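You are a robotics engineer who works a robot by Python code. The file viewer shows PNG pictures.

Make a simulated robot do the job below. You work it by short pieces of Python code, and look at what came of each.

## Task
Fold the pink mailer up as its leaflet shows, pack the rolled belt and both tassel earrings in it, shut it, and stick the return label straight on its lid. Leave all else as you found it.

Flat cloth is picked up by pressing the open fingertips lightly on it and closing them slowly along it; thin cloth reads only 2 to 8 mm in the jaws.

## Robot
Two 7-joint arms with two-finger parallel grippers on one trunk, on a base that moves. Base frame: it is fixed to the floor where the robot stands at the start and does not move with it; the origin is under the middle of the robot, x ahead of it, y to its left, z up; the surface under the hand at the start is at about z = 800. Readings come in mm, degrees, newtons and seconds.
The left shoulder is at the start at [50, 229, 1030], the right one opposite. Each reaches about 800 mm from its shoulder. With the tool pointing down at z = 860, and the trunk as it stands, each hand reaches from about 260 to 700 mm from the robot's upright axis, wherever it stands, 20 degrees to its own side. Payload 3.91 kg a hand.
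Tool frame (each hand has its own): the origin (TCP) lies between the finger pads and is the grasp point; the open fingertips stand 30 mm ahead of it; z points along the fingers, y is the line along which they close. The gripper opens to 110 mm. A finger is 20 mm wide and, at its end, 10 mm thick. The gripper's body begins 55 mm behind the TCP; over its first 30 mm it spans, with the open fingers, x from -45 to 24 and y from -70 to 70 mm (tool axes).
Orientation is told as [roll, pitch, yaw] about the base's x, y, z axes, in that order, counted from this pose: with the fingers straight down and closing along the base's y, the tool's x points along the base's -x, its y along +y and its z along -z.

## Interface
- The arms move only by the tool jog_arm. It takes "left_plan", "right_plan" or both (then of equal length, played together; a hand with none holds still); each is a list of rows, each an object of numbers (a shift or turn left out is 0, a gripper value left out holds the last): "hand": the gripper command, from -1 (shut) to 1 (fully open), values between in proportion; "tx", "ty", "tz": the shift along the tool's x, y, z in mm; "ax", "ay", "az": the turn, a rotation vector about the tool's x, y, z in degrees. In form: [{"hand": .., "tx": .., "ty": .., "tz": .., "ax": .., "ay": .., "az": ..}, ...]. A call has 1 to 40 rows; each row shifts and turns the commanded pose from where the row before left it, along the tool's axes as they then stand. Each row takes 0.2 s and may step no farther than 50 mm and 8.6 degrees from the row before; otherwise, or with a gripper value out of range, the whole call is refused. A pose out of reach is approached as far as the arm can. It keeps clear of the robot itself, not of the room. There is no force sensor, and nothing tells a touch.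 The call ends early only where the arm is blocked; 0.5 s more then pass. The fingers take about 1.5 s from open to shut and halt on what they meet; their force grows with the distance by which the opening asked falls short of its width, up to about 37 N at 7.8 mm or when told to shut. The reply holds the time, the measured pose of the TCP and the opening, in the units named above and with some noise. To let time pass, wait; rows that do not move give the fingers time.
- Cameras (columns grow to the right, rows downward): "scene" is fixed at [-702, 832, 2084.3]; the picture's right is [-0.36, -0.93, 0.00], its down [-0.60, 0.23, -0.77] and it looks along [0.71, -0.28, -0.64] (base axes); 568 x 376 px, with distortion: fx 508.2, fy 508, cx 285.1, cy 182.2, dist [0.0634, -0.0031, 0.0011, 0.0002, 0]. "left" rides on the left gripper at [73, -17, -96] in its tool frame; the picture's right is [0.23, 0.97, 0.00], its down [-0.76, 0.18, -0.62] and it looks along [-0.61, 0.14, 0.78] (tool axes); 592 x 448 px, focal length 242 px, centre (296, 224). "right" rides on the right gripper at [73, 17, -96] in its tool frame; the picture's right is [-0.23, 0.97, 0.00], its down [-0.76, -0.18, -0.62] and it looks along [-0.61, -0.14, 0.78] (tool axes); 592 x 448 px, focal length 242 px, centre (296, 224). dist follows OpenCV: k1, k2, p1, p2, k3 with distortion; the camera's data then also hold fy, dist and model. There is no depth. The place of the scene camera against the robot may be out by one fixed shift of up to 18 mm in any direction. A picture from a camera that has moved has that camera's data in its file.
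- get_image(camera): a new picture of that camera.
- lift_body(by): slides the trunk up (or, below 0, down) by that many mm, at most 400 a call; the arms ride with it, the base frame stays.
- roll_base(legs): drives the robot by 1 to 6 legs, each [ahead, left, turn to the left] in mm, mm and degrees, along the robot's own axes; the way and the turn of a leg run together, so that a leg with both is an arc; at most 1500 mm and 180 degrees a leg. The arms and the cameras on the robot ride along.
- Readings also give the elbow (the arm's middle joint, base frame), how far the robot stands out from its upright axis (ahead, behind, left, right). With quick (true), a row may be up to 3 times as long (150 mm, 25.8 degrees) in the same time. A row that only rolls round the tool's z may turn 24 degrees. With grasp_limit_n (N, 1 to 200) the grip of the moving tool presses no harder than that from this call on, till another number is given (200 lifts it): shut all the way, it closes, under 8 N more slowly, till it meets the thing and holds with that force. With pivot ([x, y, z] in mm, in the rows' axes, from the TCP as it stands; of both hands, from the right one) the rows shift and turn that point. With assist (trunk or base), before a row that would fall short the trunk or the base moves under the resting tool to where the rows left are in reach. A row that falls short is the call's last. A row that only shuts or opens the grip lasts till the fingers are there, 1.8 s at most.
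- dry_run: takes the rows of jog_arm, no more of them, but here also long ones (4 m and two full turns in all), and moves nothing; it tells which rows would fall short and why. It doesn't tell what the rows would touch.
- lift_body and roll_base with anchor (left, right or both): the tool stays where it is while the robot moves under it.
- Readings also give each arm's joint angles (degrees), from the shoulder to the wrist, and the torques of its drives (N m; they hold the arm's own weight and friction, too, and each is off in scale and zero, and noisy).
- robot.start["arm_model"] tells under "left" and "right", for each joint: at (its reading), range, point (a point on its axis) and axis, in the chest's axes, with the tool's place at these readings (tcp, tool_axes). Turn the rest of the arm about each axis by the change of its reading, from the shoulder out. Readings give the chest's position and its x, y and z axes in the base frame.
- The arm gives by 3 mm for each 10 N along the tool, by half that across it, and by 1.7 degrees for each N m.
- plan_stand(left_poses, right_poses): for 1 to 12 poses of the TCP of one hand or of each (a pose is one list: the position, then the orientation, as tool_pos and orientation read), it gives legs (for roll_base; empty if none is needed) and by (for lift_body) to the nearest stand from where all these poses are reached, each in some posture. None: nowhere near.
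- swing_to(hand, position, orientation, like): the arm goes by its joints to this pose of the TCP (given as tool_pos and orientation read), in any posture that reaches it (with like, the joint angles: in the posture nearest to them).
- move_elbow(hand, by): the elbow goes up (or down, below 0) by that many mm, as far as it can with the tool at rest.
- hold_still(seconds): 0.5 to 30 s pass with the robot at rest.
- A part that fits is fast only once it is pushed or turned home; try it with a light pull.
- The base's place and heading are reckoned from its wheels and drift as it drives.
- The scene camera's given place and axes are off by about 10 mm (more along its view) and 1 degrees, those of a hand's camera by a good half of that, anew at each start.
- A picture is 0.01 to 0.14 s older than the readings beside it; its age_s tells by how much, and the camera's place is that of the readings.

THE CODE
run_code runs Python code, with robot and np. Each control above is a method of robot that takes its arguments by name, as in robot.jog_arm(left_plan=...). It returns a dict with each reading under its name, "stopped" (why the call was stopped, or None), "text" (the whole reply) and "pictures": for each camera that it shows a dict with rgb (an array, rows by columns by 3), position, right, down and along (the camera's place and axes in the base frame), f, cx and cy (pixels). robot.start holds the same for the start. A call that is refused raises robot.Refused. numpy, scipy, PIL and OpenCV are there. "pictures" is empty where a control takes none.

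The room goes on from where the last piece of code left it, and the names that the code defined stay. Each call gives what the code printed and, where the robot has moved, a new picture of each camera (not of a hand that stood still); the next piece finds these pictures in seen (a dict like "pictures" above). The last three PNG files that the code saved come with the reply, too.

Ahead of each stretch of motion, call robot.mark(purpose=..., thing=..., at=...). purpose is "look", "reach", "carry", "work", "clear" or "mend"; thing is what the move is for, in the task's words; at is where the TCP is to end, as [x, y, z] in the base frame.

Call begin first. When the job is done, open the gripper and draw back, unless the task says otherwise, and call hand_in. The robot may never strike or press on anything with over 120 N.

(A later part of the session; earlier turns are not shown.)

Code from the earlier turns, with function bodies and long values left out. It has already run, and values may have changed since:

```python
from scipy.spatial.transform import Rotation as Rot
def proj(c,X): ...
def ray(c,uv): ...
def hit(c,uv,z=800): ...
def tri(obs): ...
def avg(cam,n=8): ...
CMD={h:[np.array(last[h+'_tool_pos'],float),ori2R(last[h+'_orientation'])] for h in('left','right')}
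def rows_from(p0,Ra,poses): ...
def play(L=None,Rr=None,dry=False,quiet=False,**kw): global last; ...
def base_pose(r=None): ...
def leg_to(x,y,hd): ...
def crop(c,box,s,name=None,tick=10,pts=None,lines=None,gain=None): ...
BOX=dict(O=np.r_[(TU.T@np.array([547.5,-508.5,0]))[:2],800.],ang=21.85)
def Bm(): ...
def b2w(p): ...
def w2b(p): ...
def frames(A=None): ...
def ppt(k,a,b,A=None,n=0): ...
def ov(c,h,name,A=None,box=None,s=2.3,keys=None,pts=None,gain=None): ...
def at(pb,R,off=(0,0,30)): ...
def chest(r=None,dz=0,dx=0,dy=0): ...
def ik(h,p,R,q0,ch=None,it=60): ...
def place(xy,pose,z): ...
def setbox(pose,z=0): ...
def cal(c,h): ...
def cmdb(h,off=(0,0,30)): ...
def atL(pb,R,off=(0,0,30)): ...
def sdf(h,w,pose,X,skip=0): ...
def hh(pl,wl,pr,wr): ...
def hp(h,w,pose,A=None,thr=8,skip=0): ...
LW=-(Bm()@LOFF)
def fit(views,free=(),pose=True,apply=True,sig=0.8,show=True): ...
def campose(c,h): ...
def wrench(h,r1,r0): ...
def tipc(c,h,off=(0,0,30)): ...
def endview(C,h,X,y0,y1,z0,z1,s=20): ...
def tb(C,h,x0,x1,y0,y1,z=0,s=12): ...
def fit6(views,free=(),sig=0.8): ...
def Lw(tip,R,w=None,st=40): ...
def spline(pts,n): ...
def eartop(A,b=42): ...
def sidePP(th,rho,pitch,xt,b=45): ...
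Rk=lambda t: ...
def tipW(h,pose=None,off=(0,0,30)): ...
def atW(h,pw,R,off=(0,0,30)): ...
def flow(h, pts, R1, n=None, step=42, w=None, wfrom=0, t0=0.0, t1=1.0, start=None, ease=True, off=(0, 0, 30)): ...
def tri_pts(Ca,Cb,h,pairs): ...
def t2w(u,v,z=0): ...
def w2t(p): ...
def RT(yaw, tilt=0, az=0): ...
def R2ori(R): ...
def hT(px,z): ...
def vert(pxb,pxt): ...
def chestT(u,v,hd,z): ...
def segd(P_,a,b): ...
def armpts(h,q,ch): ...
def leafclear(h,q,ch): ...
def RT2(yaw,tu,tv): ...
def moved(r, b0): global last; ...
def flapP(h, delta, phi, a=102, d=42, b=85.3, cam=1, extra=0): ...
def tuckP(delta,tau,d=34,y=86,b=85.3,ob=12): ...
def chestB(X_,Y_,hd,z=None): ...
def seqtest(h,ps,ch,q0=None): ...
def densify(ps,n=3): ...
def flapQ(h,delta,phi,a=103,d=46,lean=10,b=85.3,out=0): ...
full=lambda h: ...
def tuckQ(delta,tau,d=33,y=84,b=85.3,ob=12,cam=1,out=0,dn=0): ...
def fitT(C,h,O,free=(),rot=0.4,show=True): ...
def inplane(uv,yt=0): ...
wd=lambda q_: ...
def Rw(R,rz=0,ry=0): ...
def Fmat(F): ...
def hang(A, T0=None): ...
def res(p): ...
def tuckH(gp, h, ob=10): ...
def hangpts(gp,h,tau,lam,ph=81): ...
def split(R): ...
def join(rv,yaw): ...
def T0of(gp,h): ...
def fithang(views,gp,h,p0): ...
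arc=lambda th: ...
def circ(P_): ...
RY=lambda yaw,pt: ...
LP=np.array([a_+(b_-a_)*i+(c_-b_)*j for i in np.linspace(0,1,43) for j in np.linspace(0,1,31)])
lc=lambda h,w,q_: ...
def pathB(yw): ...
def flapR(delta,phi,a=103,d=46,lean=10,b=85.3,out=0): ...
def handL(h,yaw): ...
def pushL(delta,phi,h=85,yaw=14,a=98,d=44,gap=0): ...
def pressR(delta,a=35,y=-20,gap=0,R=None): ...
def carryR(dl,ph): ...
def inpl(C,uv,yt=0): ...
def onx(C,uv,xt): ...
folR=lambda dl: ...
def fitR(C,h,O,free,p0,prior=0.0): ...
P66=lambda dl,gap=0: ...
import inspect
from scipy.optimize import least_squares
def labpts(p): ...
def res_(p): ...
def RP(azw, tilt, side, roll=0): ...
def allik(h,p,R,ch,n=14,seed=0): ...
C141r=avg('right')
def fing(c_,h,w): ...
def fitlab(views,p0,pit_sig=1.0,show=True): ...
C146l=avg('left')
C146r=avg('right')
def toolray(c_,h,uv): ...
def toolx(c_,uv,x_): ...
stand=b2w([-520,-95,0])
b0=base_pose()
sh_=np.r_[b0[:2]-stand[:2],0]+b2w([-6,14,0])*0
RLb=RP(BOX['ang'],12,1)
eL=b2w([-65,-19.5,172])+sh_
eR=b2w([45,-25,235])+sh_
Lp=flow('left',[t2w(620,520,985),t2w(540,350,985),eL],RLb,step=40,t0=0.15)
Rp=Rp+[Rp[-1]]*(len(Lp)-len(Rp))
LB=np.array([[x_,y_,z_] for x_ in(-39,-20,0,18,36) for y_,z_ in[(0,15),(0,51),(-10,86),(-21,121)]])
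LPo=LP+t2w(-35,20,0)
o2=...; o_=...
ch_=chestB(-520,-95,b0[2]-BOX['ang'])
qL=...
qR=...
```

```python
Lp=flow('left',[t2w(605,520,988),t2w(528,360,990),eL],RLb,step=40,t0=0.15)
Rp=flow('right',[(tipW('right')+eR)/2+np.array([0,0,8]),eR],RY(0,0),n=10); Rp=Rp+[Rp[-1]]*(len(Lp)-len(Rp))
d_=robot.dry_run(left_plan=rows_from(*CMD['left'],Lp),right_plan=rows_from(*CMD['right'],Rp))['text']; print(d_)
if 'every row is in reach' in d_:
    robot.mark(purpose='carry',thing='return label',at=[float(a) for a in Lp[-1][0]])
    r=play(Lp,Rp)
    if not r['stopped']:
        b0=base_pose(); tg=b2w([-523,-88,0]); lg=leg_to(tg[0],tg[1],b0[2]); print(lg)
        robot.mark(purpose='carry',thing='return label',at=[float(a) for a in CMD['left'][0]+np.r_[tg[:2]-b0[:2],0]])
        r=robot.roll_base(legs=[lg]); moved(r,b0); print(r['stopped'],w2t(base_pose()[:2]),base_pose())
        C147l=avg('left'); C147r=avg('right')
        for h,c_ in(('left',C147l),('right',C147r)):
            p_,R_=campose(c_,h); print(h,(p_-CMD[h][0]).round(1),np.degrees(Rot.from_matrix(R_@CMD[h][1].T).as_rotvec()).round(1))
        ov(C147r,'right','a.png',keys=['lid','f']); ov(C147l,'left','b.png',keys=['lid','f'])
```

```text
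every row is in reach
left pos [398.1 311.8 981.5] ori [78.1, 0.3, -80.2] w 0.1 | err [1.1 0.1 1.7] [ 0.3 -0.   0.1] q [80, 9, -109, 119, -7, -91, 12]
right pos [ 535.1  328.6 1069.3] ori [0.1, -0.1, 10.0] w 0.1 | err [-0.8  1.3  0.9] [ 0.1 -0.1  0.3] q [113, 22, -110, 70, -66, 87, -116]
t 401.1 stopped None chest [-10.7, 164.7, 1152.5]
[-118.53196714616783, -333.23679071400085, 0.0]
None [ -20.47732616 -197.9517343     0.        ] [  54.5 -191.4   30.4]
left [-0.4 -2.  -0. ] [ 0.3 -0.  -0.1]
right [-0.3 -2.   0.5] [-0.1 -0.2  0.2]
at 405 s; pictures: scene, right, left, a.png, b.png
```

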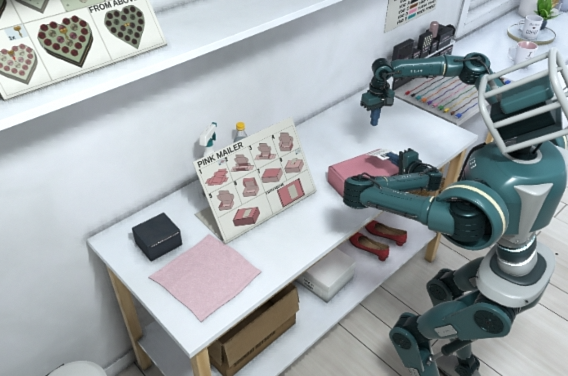

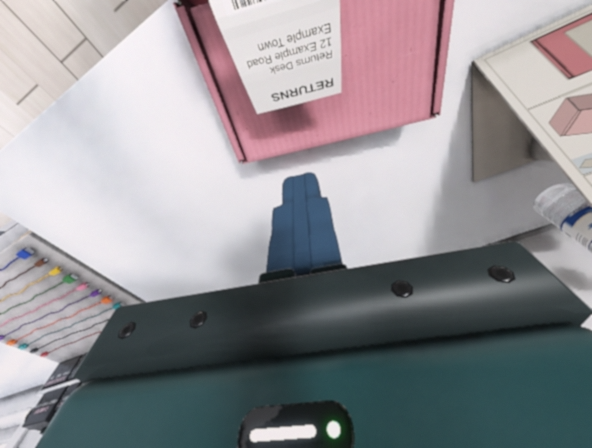

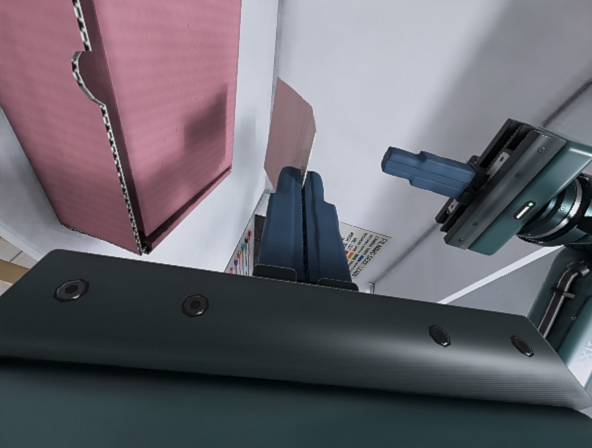

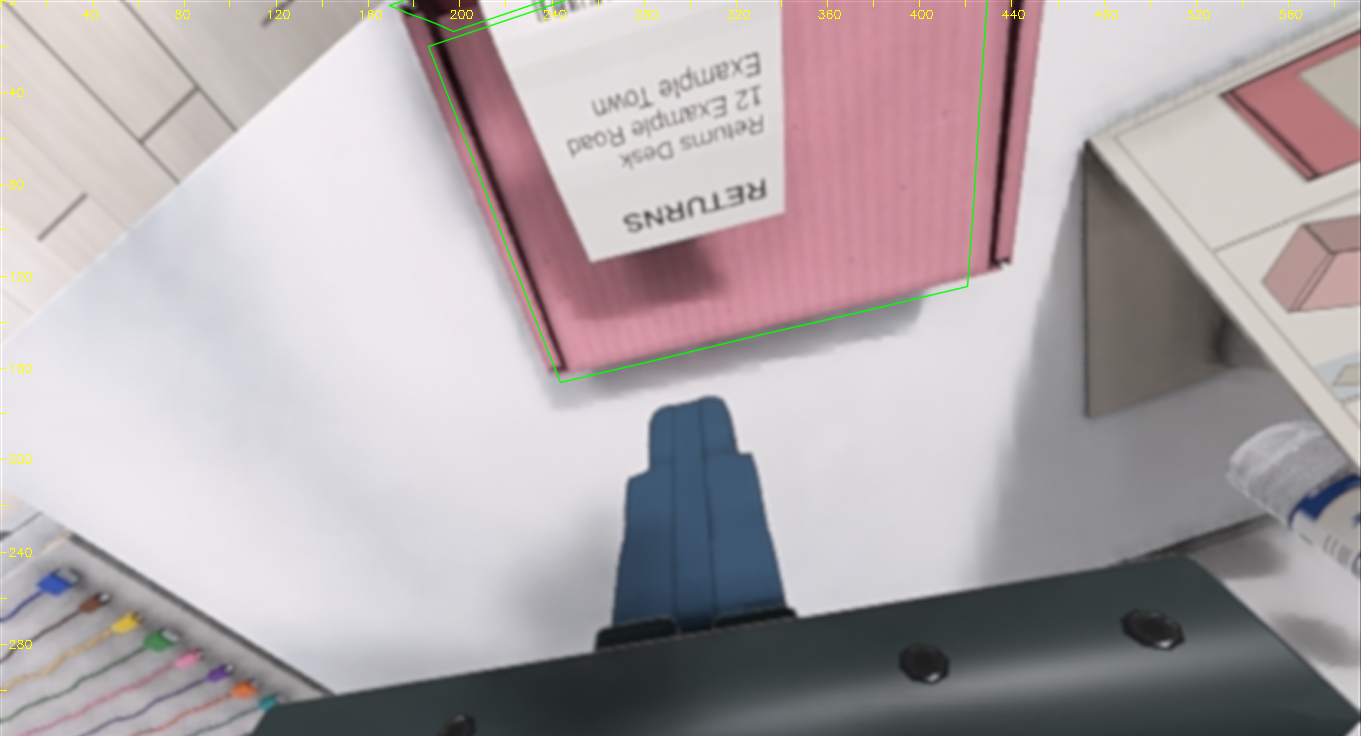

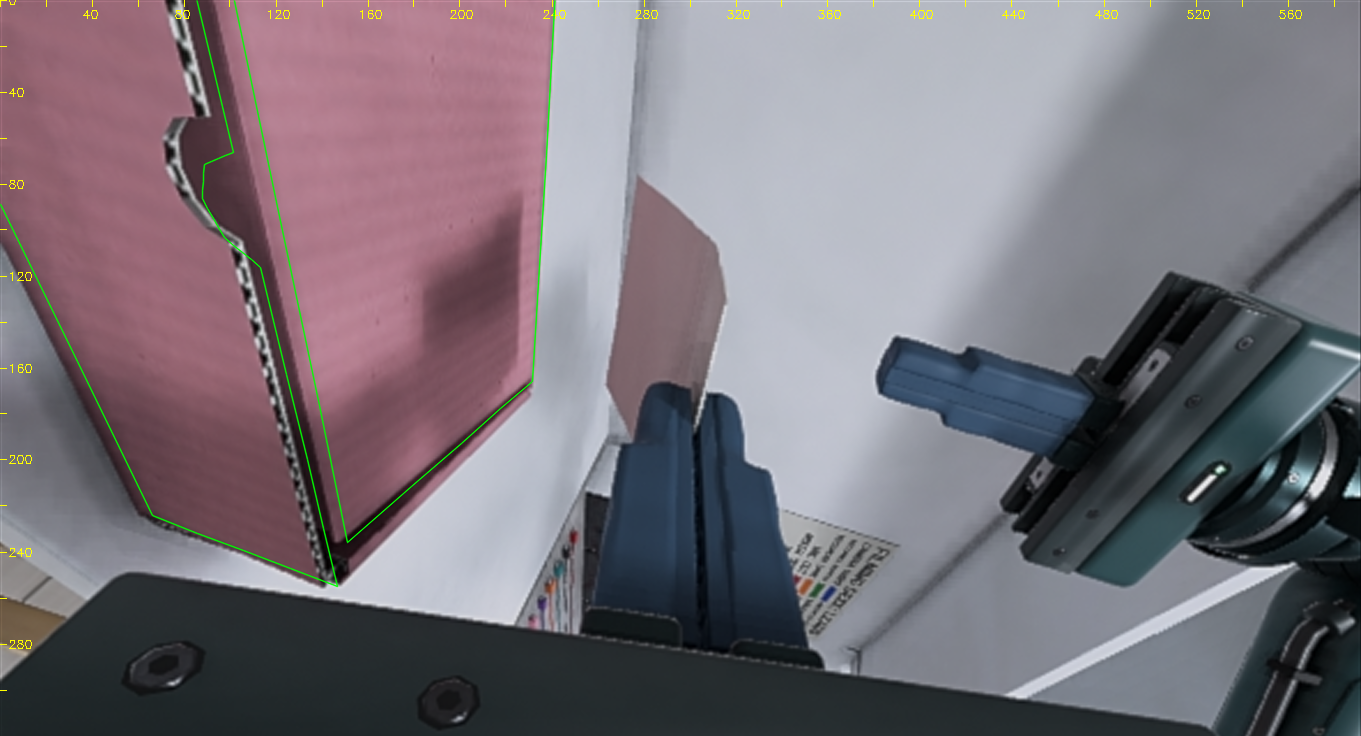

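```python
from scipy.ndimage import map_coordinates, gaussian_filter1d
def edge(c_,a,b,r=4,n=14,sign=0,ch=None,t0=0.06,t1=0.94):
    im=c_['rgb'].astype(float); im=im.mean(2) if ch is None else im@np.array(ch,float)
    a=np.array(a,float); b=np.array(b,float); d=(b-a)/np.linalg.norm(b-a); nn=np.array([-d[1],d[0]]); s=np.arange(-r,r+.01,.1); out=[]
    for t in np.linspace(t0,t1,n):
        p=a+(b-a)*t; pr=np.mean([map_coordinates(im,[(p[1]+k*d[1])+s*nn[1],(p[0]+k*d[0])+s*nn[0]],order=3,mode='nearest') for k in(-2,-1,0,1,2)],0)
        g=np.gradient(gaussian_filter1d(pr,4)); g=np.abs(g) if sign==0 else g*sign
        out.append(p+s[np.argmax(g)]*nn)
    out=np.array(out); m=out.mean(0); u=np.linalg.svd(out-m)[2]; return out,np.abs((out-m)@u[1]).max().round(2)
# lid edges, before (whole lid) and now; going round so that the inside is on the same side
E0=dict(r=edge(C141r,(219,90.5),(254.5,217.5),3,sign=-1),l=edge(C141r,(428,196),(458.3,49.5),3,sign=-1),f=edge(C141r,(458.3,49.5),(219,90.5),3,sign=-1),b=edge(C141r,(332,208.5),(428,196),3,sign=-1,ch=(0,-1,0)))
E1=dict(r=edge(C147r,(193,12),(246,160),3,sign=-1),l=edge(C147r,(430,117),(439.5,2),3,sign=-1),b=edge(C147r,(246,161),(430,118),3,sign=-1,ch=(0,-1,0)))
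EL=dict(r=edge(C147r,(222,33),(256.5,113.5),3,sign=-1,ch=(0,1,0)),b=edge(C147r,(256.5,113.5),(341,91.5),3,sign=-1,ch=(0,1,0)),l=edge(C147r,(341,91.5),(339.5,5),3,sign=-1,ch=(0,1,0)))
for E in(E0,E1,EL): print({k:v[1] for k,v in E.items()})
crop(C147r,(170,0,460,175),4.5,'a.png',pts=np.vstack([v[0] for v in list(E1.values())+list(EL.values())]))
crop(C141r,(190,20,500,235),4.2,'b.png',pts=np.vstack([v[0] for v in E0.values()]))
crop(C147l,(255,65,330,195),8.5,'c.png',tick=5,gain=2)
```

```text
{'r': np.float64(0.09), 'l': np.float64(0.11), 'f': np.float64(0.24), 'b': np.float64(0.06)}
{'r': np.float64(0.22), 'l': np.float64(0.17), 'b': np.float64(0.89)}
{'r': np.float64(0.25), 'b': np.float64(0.29), 'l': np.float64(0.27)}
at 405 s; pictures: a.png, b.png, c.png
```

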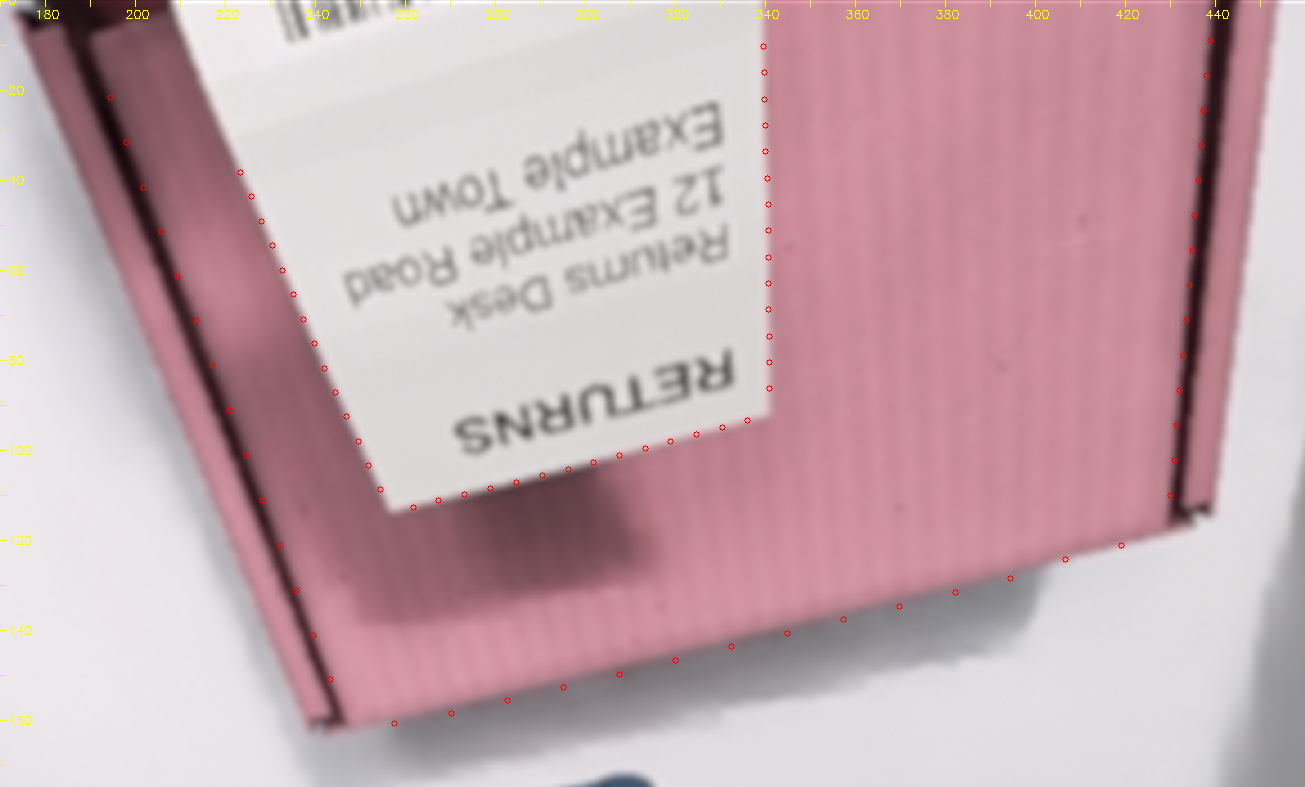

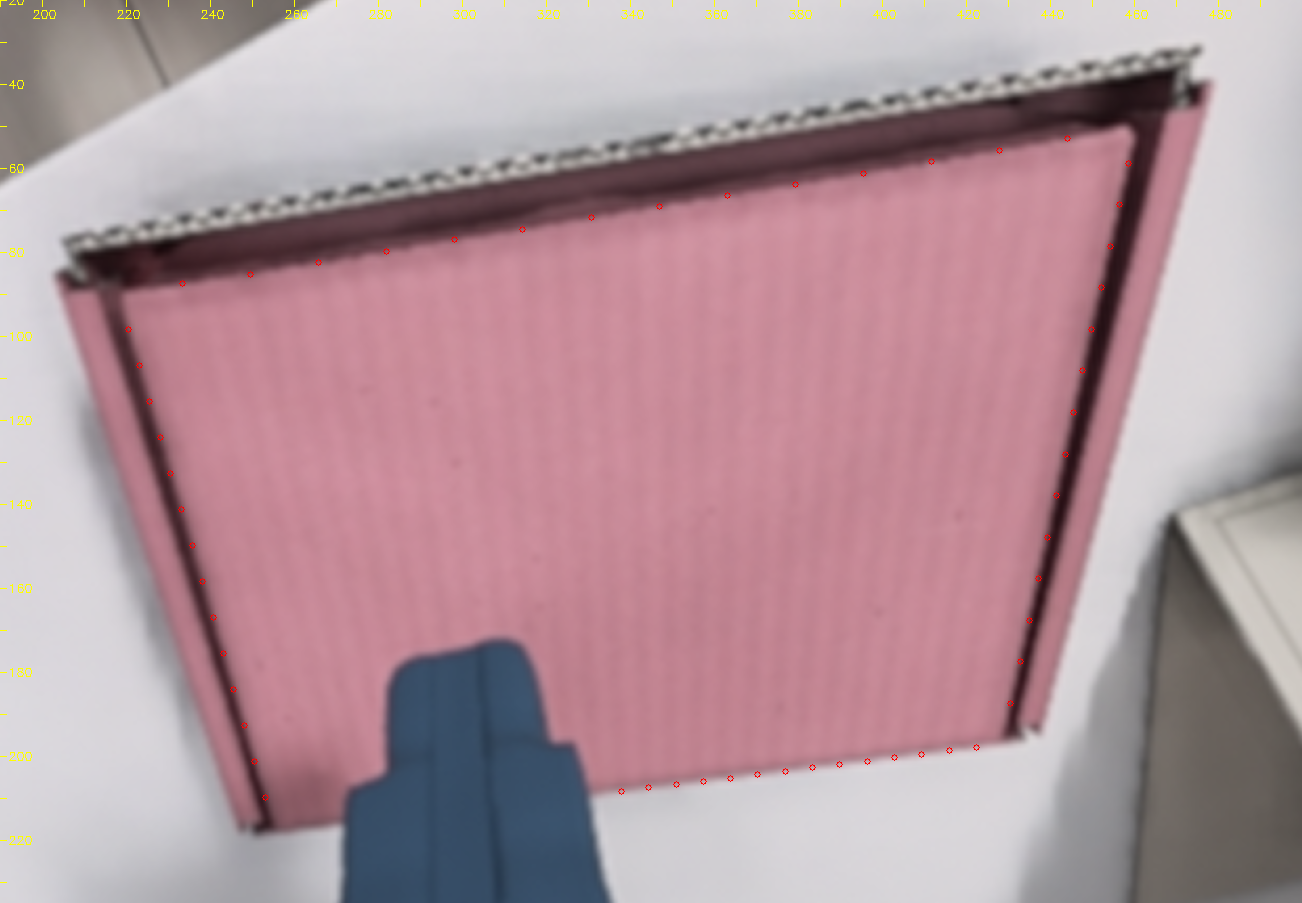

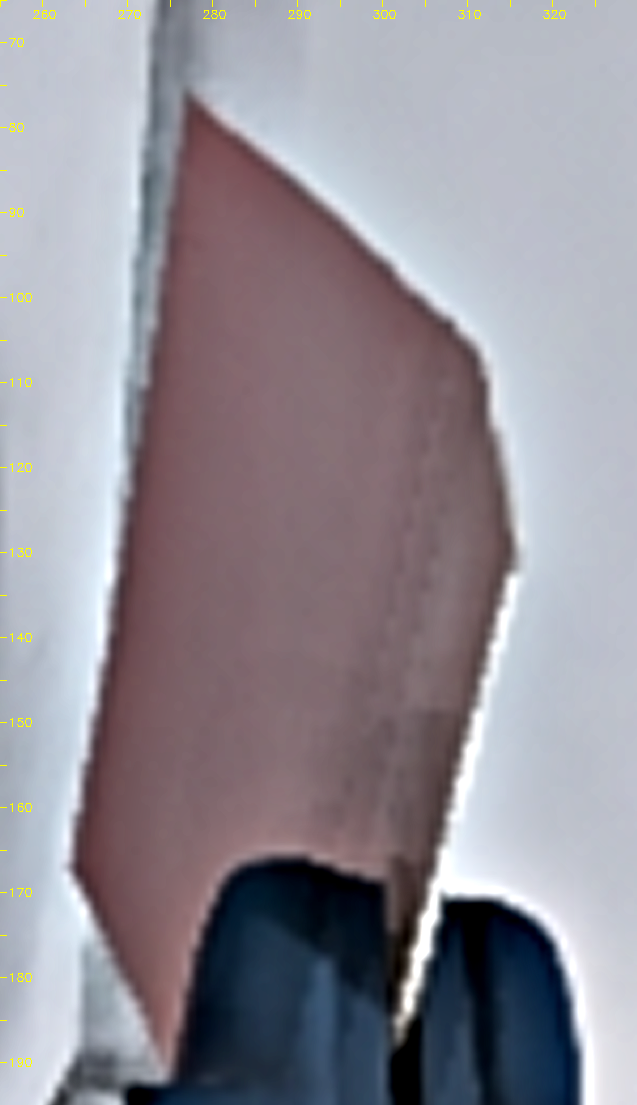

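```python
def lidc(p,W_,D_,pit):
    # p: x,y,z of the hinge's middle (box frame), yaw
    a=np.radians(p[3]); ex=np.array([np.cos(a)*np.cos(np.radians(pit)),np.sin(a)*np.cos(np.radians(pit)),np.sin(np.radians(pit))]); ey=np.array([-np.sin(a),np.cos(a),0]); o=np.array(p[:3])
    return dict(BL=b2w(o+ey*W_/2),BR=b2w(o-ey*W_/2),FL=b2w(o+ey*W_/2-ex*D_),FR=b2w(o-ey*W_/2-ex*D_))
SIDE=dict(r=('FR','BR'),l=('FL','BL'),f=('FL','FR'),b=('BL','BR'))
def lres(c_,Q,E):
    r=[]
    for k,v in E.items():
        a,b=SIDE[k]; nrm=np.cross(Q[a]-c_['position'],Q[b]-c_['position']); nrm/=np.linalg.norm(nrm); r+=[ray(c_,u)@nrm*c_['f'] for u in v[0]]
    return r
c0=cal(C141r,'right'); c1=cal(C147r,'right')
s=least_squares(lambda p:np.array(lres(c0,lidc([p[0],p[1],74,p[2]],p[3],p[4],p[5]),E0)),[82,0,0,218,150,1.8]); print(s.x.round(2),np.abs(s.fun).max().round(2)); LD=s.x[3:]
s=least_squares(lambda p:np.array(lres(c1,lidc(p[:4],LD[0],LD[1],p[4]),E1)),[76,10,74,0,1.8]); print(s.x.round(2),np.abs(s.fun).max().round(2)); pL1=s.x
print({k:proj(c1,v).round(1) for k,v in lidc(pL1,LD[0],LD[1],pL1[4]).items()})
def isect(A,B):
    def ln(P_): m=P_.mean(0); u=np.linalg.svd(P_-m)[2][1]; return np.r_[u,-u@m]
    z=np.cross(ln(A),ln(B)); return z[:2]/z[2]
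cr_=isect(EL['r'][0][7:],EL['b'][0]); cl_=isect(EL['l'][0][:7],EL['b'][0]); print(cr_,cl_)
c2_=cal(C147l,'left')
for a,b in((cr_,(263.3,167.3)),(cl_,(277,75.7))):
    X_,e_=tri([(c1,a),(c2_,b)]); print(w2b(X_).round(1),e_)
for z_ in(125,130,135,140):
    A_,B_=[w2b(hit(c1,u,BOX['O'][2]+z_)) for u in(cr_,cl_)]; print(z_,A_.round(1),B_.round(1),np.linalg.norm(A_-B_).round(1),np.degrees(np.arctan2(-(B_-A_)[0],(B_-A_)[1])).round(2),[round(float(np.degrees(np.arctan2(*(w2b(hit(c1,EL[k][0][0 if k=='l' else -1],BOX['O'][2]+z_+3))-w2b(hit(c1,EL[k][0][-1 if k=='l' else 0],BOX['O'][2]+z_+33)))[[1,0]]))),1) for k in'rl'])
pm,Rm=campose(C147l,'left'); print('tip',w2b(tipW('left',(pm,Rm))).round(1),'far by L',[w2b(pm+LW+Rm@np.array([x_,-22.5,120])).round(1) for x_ in(-39.5,35.5)])
print(w2b(c1['position']),w2b(c2_['position']))
```

```text
[ 79.84  -2.57  -0.4  216.39 147.47   1.69] 0.15
[77.01  8.24 76.57  0.34  1.88] 0.91
{'BL': array([429.7, 119.8]), 'BR': array([248.4, 163.6]), 'FL': array([445.4, -76.2]), 'FR': array([190.5,  11.8])}
[256.77406783 114.13837894] [340.99889701  92.34039586]
[ 13.1 -61.4 130. ] [array([-1.3, -0.3]), array([ 0.2, -1.2])]
[ 13.7  14.2 130.1] [array([-1.2, -0. ]), array([ 0.5, -1.5])]
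125 [ 14.7 -61.4 125. ] [ 15.   15.8 125. ] 77.2 -0.23 [-0.4, -0.2]
130 [ 13.6 -60.4 130. ] [ 13.9  15.2 130. ] 75.6 -0.23 [-0.6, -0.1]
135 [ 12.6 -59.4 135. ] [ 12.8  14.5 135. ] 73.9 -0.23 [-0.8, 0.1]
140 [ 11.5 -58.5 140. ] [ 11.8  13.8 140. ] 72.3 -0.23 [-0.9, 0.2]
tip [-72.9 -21.9 172. ] far by L [array([ 10.3, -61.5, 131.2]), array([ 10.6,  13.5, 131.6])]
[-35.42584667 -15.89373585 361.37636411] [-190.88132562   43.98506657  180.92027543]
at 405 s; pictures: none, as the robot has not moved
```

```python
E1['b']=edge(C147r,(246,161),(430,118),4,sign=-1,ch=(1,-1,0)); E0['b']=edge(C141r,(332,208.5),(428,196),3,sign=-1,ch=(1,-1,0)); print(E1['b'][1],E0['b'][1])
s=least_squares(lambda p:np.array(lres(c0,lidc([p[0],p[1],74,p[2]],p[3],p[4],p[5]),E0)),[82,0,0,218,150,1.8]); print(s.x.round(2),np.abs(s.fun).max().round(2)); LD=s.x[3:]
s=least_squares(lambda p:np.array(lres(c1,lidc(p[:4],LD[0],LD[1],p[4]),E1)),[76,10,74,0,1.8]); print(s.x.round(2),np.abs(s.fun).max().round(2)); pL1=s.x
Q=lidc(pL1,LD[0],LD[1],pL1[4]); print({k:proj(c1,v).round(1) for k,v in Q.items()},{k:proj(c2_,v).round(1) for k,v in Q.items()})
a_=np.radians(pL1[3]); setbox([pL1[0]-81.3*np.cos(a_),pL1[1]-81.3*np.sin(a_),pL1[3]]); print(BOX,{k:w2b(v).round(1) for k,v in Q.items()})
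crop(C147l,(60,0,260,270),4,'a.png',lines=[(proj(c2_,Q[a]),proj(c2_,Q[b])) for a,b in SIDE.values()])
FC=[hit(c1,u,BOX['O'][2]+131) for u in(cr_,cl_)]; print(w2b(FC[0]).round(1),w2b(FC[1]).round(1))
for h,cc in(('left',C147l),('right',C147r)): CMD[h]=list(campose(cc,h))
print(cmdb('left'),cmdb('right'),(Bm().T@CMD['left'][1]).round(3))
```

```text
0.25 0.11
[ 79.37  -2.57  -0.4  216.38 146.99   1.7 ] 0.16
[75.59  8.03 76.52  0.17  1.77] 0.27
{'BL': array([429.5, 118.8]), 'BR': array([247.8, 162.4]), 'FL': array([446. , -77.7]), 'FR': array([190. ,   9.9])} {'BL': array([ 252.2, -123.8]), 'BR': array([234. , 161.9]), 'FL': array([  -1.7, -497.4]), 'FR': array([151.3, 233.5])}
{'O': array([551.48157139,  -2.58202288, 803.38559049]), 'ang': np.float64(9.86606897514136)} {'BL': array([ 81.3, 108.2,  76.5]), 'BR': array([  81.3, -108.2,   76.5]), 'FL': array([-65.6, 108.2,  72. ]), 'FR': array([ -65.6, -108.2,   72. ])}
[ 18.9 -68.  131. ] [ 19.4   7.2 131. ]
[-67.30330602 -29.46195291 172.00642649] [ 42.77790273 -35.54779274 235.4552756 ] [[ 0.007  0.206  0.978]
 [ 1.    -0.006 -0.006]
 [ 0.005  0.978 -0.206]]
at 405 s; pictures: a.png
```

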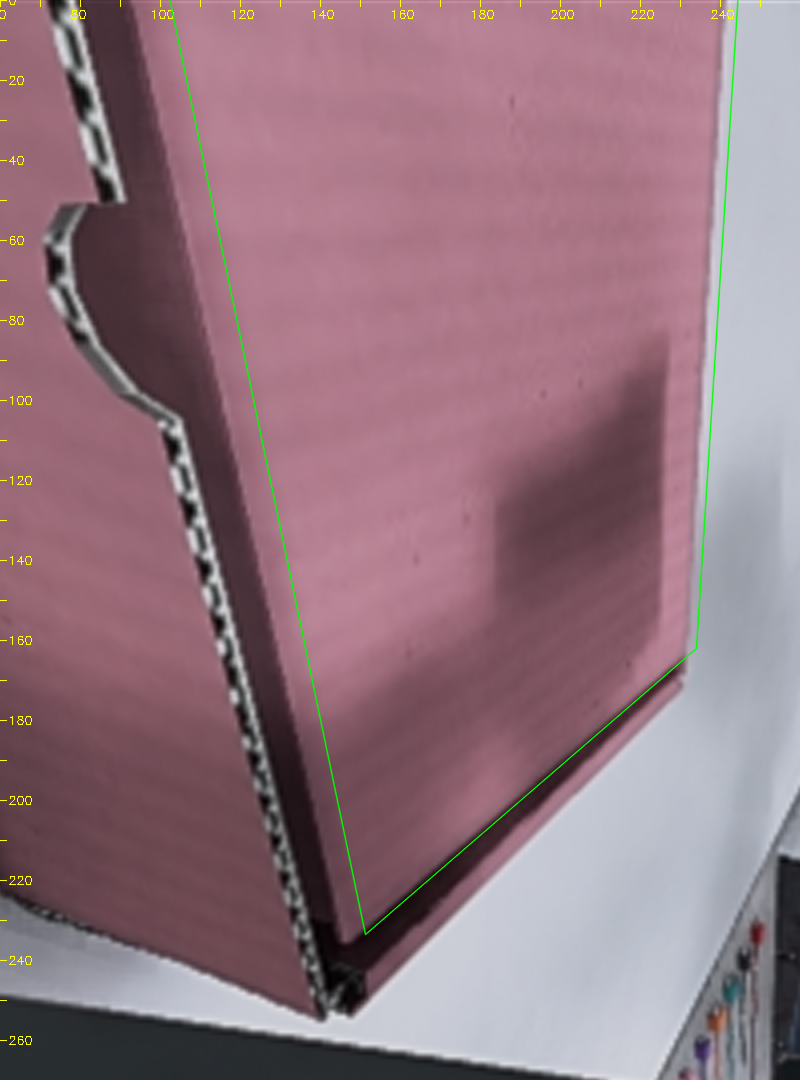

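```python
pc,Rc=CMD['left']; Rz=Rot.from_euler('z',0.4,degrees=True).as_matrix(); Rn=Rot.from_rotvec(-np.radians(0.2)*Bm()[:,0]).as_matrix()@Rz@Rc
offF=Rc.T@((FC[0]+FC[1])/2-pc-LW); print(offF.round(1))
Lp=flow('left',[b2w([44,-23,114]),b2w([60.5,-19.6,87])],Rn,n=5,off=offF)
Rp=flow('right',[b2w([44,-24,190]),b2w([44,-19.6,150])],RY(0,0),n=5)
print([hh(a_,0,b_,0)[0] for a_,b_ in zip(Lp,Rp)],hp('left',0,Lp[-1],thr=50),w2b(tipW('left',Lp[-1][:2])))
d_=robot.dry_run(left_plan=rows_from(*CMD['left'],Lp),right_plan=rows_from(*CMD['right'],Rp))['text']; print(d_)
if 'every row is in reach' in d_:
    robot.mark(purpose='carry',thing='return label',at=[float(a) for a in Lp[-1][0]])
    r=play(Lp,Rp)
    C148l=avg('left'); C148r=avg('right'); c1=cal(C148r,'right'); c2_=cal(C148l,'left')
    TG=[b2w(p_) for p_ in[(61.7,17.9,75.9),(61.7,-57.1,75.9),(-50.7,-57.1,72.5),(-50.7,17.9,72.5)]]
    crop(C148r,(130,0,520,240),3.4,'a.png',lines=[(proj(c1,Q[a]),proj(c1,Q[b])) for a,b in SIDE.values()]+[(proj(c1,TG[i]),proj(c1,TG[i-1])) for i in range(4)])
    crop(C148l,(160,20,400,260),4.2,'b.png',lines=[(proj(c2_,Q[a]),proj(c2_,Q[b])) for a,b in SIDE.values()])
```

```text
[ -0.6 -22.3 123.1]
[103.0, 86.6, 73.4, 63.5, 59.2] {'f': (44.4, 4), 'lid': (49.2, 2)} [-25.97136461 -19.09183112 128.00490247]
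every row is in reach
left pos [500.6 -27.8 936.2] ori [78.1, 0.2, -79.8] w 0.1 | err [0.9 0.6 0.4] [0.1 0.  0.3] q [76, 9, -111, 108, -11, -82, 16]
right pos [597.7 -11.8 982. ] ori [0.1, -0.1, 9.9] w 0.1 | err [-0.5  2.6 -1.4] [ 0.1 -0.1  0. ] q [105, 20, -112, 70, -71, 79, -114]
t 406.7 stopped None chest [54.3, -190.7, 1151.1]
at 407 s; pictures: scene, right, left, a.png, b.png
```

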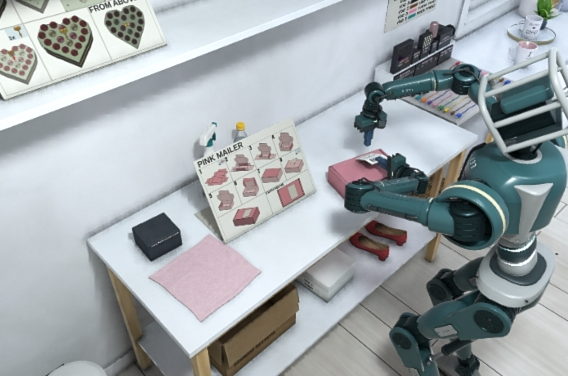

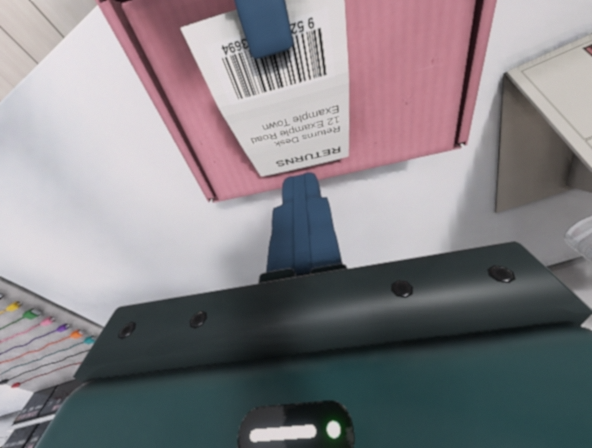

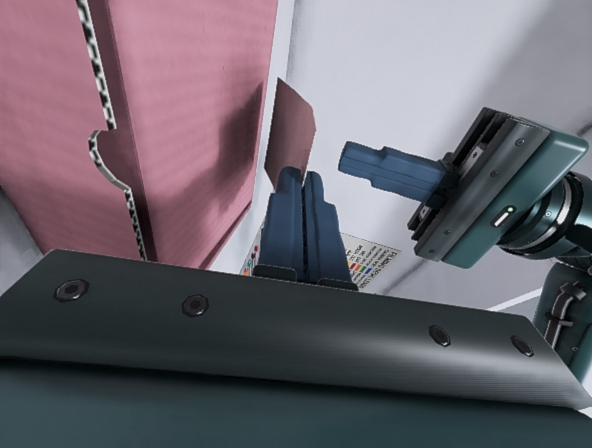

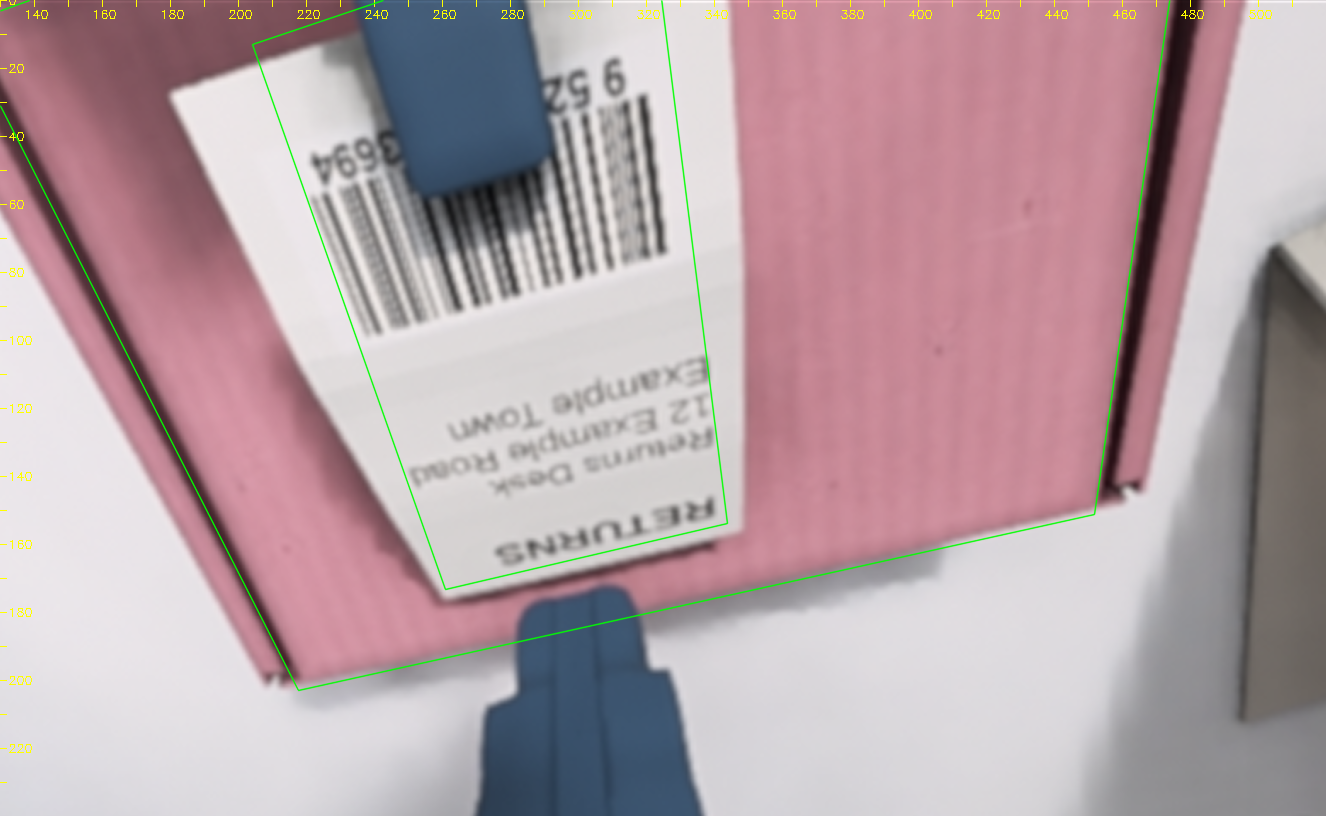

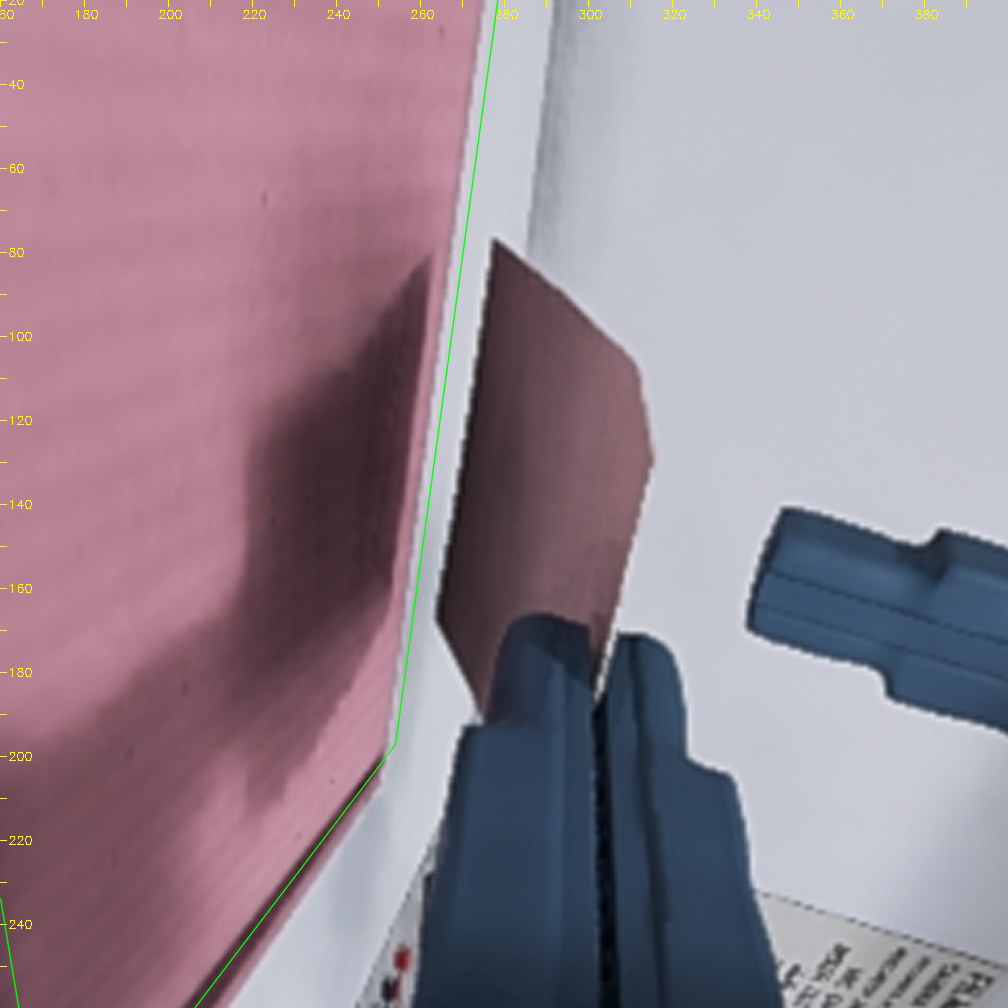

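```python
E2=dict(r=edge(C148r,(136,35),(217.5,198),4,sign=-1),l=edge(C148r,(453,147),(474,3),4,sign=-1),b=(np.vstack([edge(C148r,(218,200),(280,187),4,n=6,sign=-1,ch=(1,-1,0))[0],edge(C148r,(325,176.5),(452,148.5),4,n=10,sign=-1,ch=(1,-1,0))[0]]),0)); print([v[1] for v in E2.values()])
s=least_squares(lambda p:np.array(lres(c1,lidc(p[:4],LD[0],LD[1],p[4]),E2)),[81,0,74,0,1.8]); print(s.x.round(2),np.abs(s.fun).max().round(2)); pL2=s.x
EL=dict(r=edge(C148r,(235,132),(260,176.5),3,n=7,sign=-1,ch=(0,1,0)),b=edge(C148r,(260,176.5),(348.5,155.5),3,sign=-1,ch=(0,1,0)),l=edge(C148r,(348.5,155.5),(349,110),3,n=7,sign=-1,ch=(0,1,0)),
        r1=edge(C148r,(180,27),(217,100),3,n=8,sign=-1,ch=(0,1,0)),l1=edge(C148r,(348.5,68),(344.5,2),3,n=8,sign=-1,ch=(0,1,0)),n=edge(C148r,(222,12.5),(180,27),3,n=8,sign=-1,ch=(0,1,0))); print([v[1] for v in EL.values()])
cr_=isect(EL['r'][0],EL['b'][0]); cl_=isect(EL['l'][0],EL['b'][0]); nr_=isect(EL['r1'][0],EL['n'][0]); print(cr_,cl_,nr_)
for z_ in(84,87,90):
    A_,B_=[w2b(hit(c1,u,BOX['O'][2]+z_)) for u in(cr_,cl_)]; print(z_,A_.round(1),B_.round(1),np.linalg.norm(A_-B_).round(1),np.degrees(np.arctan2(-(B_-A_)[0],(B_-A_)[1])).round(2), 'near right',w2b(hit(c1,nr_,BOX['O'][2]+z_+44)).round(1))
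EB=dict(b=edge(C148l,(273,10),(252,195),4,sign=1,ch=(1,-1,0))); print(EB['b'][1])
# the lid as the left camera sees it
fe=edge(C148l,(147,250),(108,10),4,sign=1); print(fe[1])
s=least_squares(lambda p:np.r_[lres(c2_,lidc([p[0],0,p[1],pL2[3]],LD[0],LD[1],1.75),dict(b=EB['b'],f=fe))],[81,74]); print('lid by L',s.x.round(1),np.abs(s.fun).max().round(1))
pm,Rm=campose(C148l,'left'); print('tip',w2b(tipW('left',(pm,Rm))).round(1),cmdb('left').round(1))
crop(C148l,(60,0,400,280),3.5,'b.png',pts=np.vstack([EB['b'][0],fe[0]]),lines=fing(C148l,'left',0)+[(proj(c2_,a),proj(c2_,b)) for a,b in[(tipW('right',campose(C148r,'right'),o1),tipW('right',campose(C148r,'right'),o2)) for o1,o2 in[((10,10,30),(10,-10,30)),((10,10,30),(-10,10,30)),((10,10,30),(10,10,3))]]])
```

```text
[np.float64(0.12), np.float64(0.14), 0]
[80.78  1.67 74.89 -0.01  1.73] 0.31
[np.float64(0.2), np.float64(0.41), np.float64(0.08), np.float64(0.08), np.float64(0.12), np.float64(0.06)]
[260.55313113 176.69390059] [348.48704272 156.58936697] [179.18054139  27.14318192]
84 [ 61.2 -56.4  84. ] [61.3 20.3 84. ] 76.8 -0.07 near right [-42.8 -57.  128. ]
87 [ 59.8 -55.7  87. ] [59.9 19.9 87. ] 75.6 -0.07 near right [-42.5 -56.  131. ]
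90 [ 58.4 -54.9  90. ] [58.5 19.5 90. ] 74.4 -0.07 near right [-42.2 -54.9 134. ]
0.1
3.75
lid by L [76.3 75.6] 5.7
tip [-25.7 -18.3 129. ] [-26.  -19.1 128. ]
at 407 s; pictures: b.png
```

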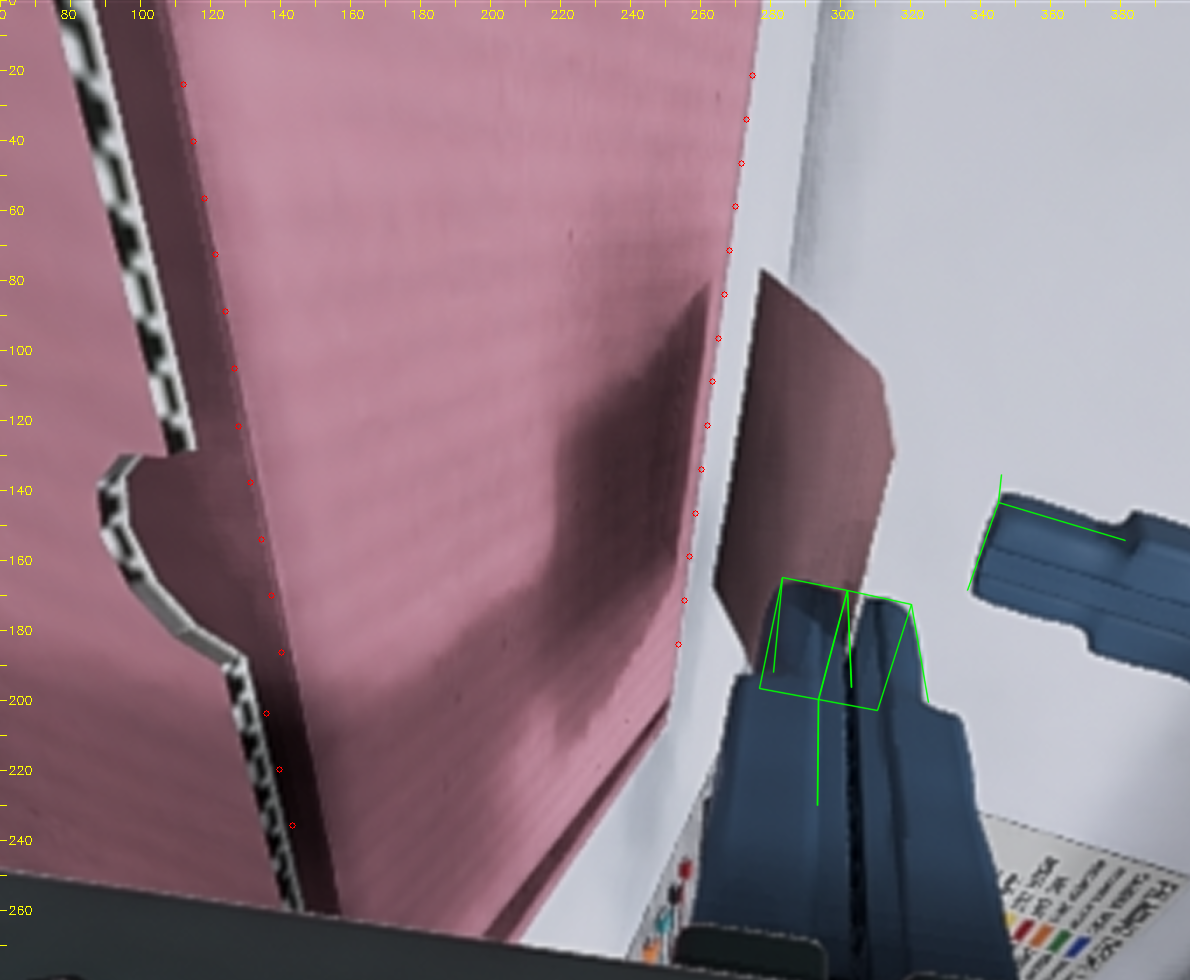

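```python
s=least_squares(lambda p:np.r_[lres(c2_,lidc([p[0],0,p[1],pL2[3]],LD[0],LD[1],1.75),dict(b=EB['b'],f=(fe[0][4:],0)))],[81,74]); print('lid by L',s.x.round(1),np.abs(s.fun).max().round(1))
Rc=CMD['left'][1]; d0=np.array([-0.3,-0.8,-1.0])
Lp=[(atL(np.array(p_)+d0,Rc),Rc,None) for p_ in[(-24.6,-18.3,122),(-24.2,-18.3,115.6),(-27.6,-18.3,108),(-30.7,-18.3,100),(-32.7,-18.3,92),(-33.7,-18.3,86)]]
Rp=[(at((45,-20,z_),RY(0,0)),RY(0,0),None) for z_ in(145,137,128,118,108,102)]
print([hh(a_,0,b_,0)[0] for a_,b_ in zip(Lp,Rp)],hp('left',0,Lp[-1],thr=20))
robot.mark(purpose='carry',thing='return label',at=[float(a) for a in Lp[-1][0]])
r=play(Lp,Rp); rg0=r
C149l=avg('left'); C149r=avg('right'); c1=cal(C149r,'right'); c2_=cal(C149l,'left'); Q=lidc(pL2,LD[0],LD[1],pL2[4])
TG=[b2w(np.array(p_)+[-0.5,1.7,-1.6]) for p_ in[(61.7,17.9,75.9),(61.7,-57.1,75.9),(-50.7,-57.1,72.5),(-50.7,17.9,72.5)]]
crop(C149r,(130,0,520,260),3.4,'a.png',lines=[(proj(c1,Q[a]),proj(c1,Q[b])) for a,b in SIDE.values()]+[(proj(c1,TG[i]),proj(c1,TG[i-1])) for i in range(4)])
crop(C149l,(200,40,380,260),5,'b.png')
```

```text
lid by L [77.5 75.2] 1.2
[59.6, 58.8, 61.9, 64.6, 66.3, 67.3] {'f': (8.6, 3), 'lid': (6.8, 2), 't': (10.5, 3)}
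left pos [491.7 -28.4 893.8] ori [78.2, 0.3, -79.8] w 0.1 | err [-0.1  1.4  1. ] [ 0.3 -0.1  0.3] q [72, 8, -115, 104, -16, -81, 20]
right pos [597.9 -11.5 934. ] ori [0.1, -0.1, 9.9] w 0.1 | err [-1.3  3.1 -1.4] [ 0.1 -0.1  0. ] q [101, 20, -115, 70, -73, 74, -114]
t 408.3 stopped None chest [54.3, -190.7, 1150.6]
at 408 s; pictures: scene, right, left, a.png, b.png
```

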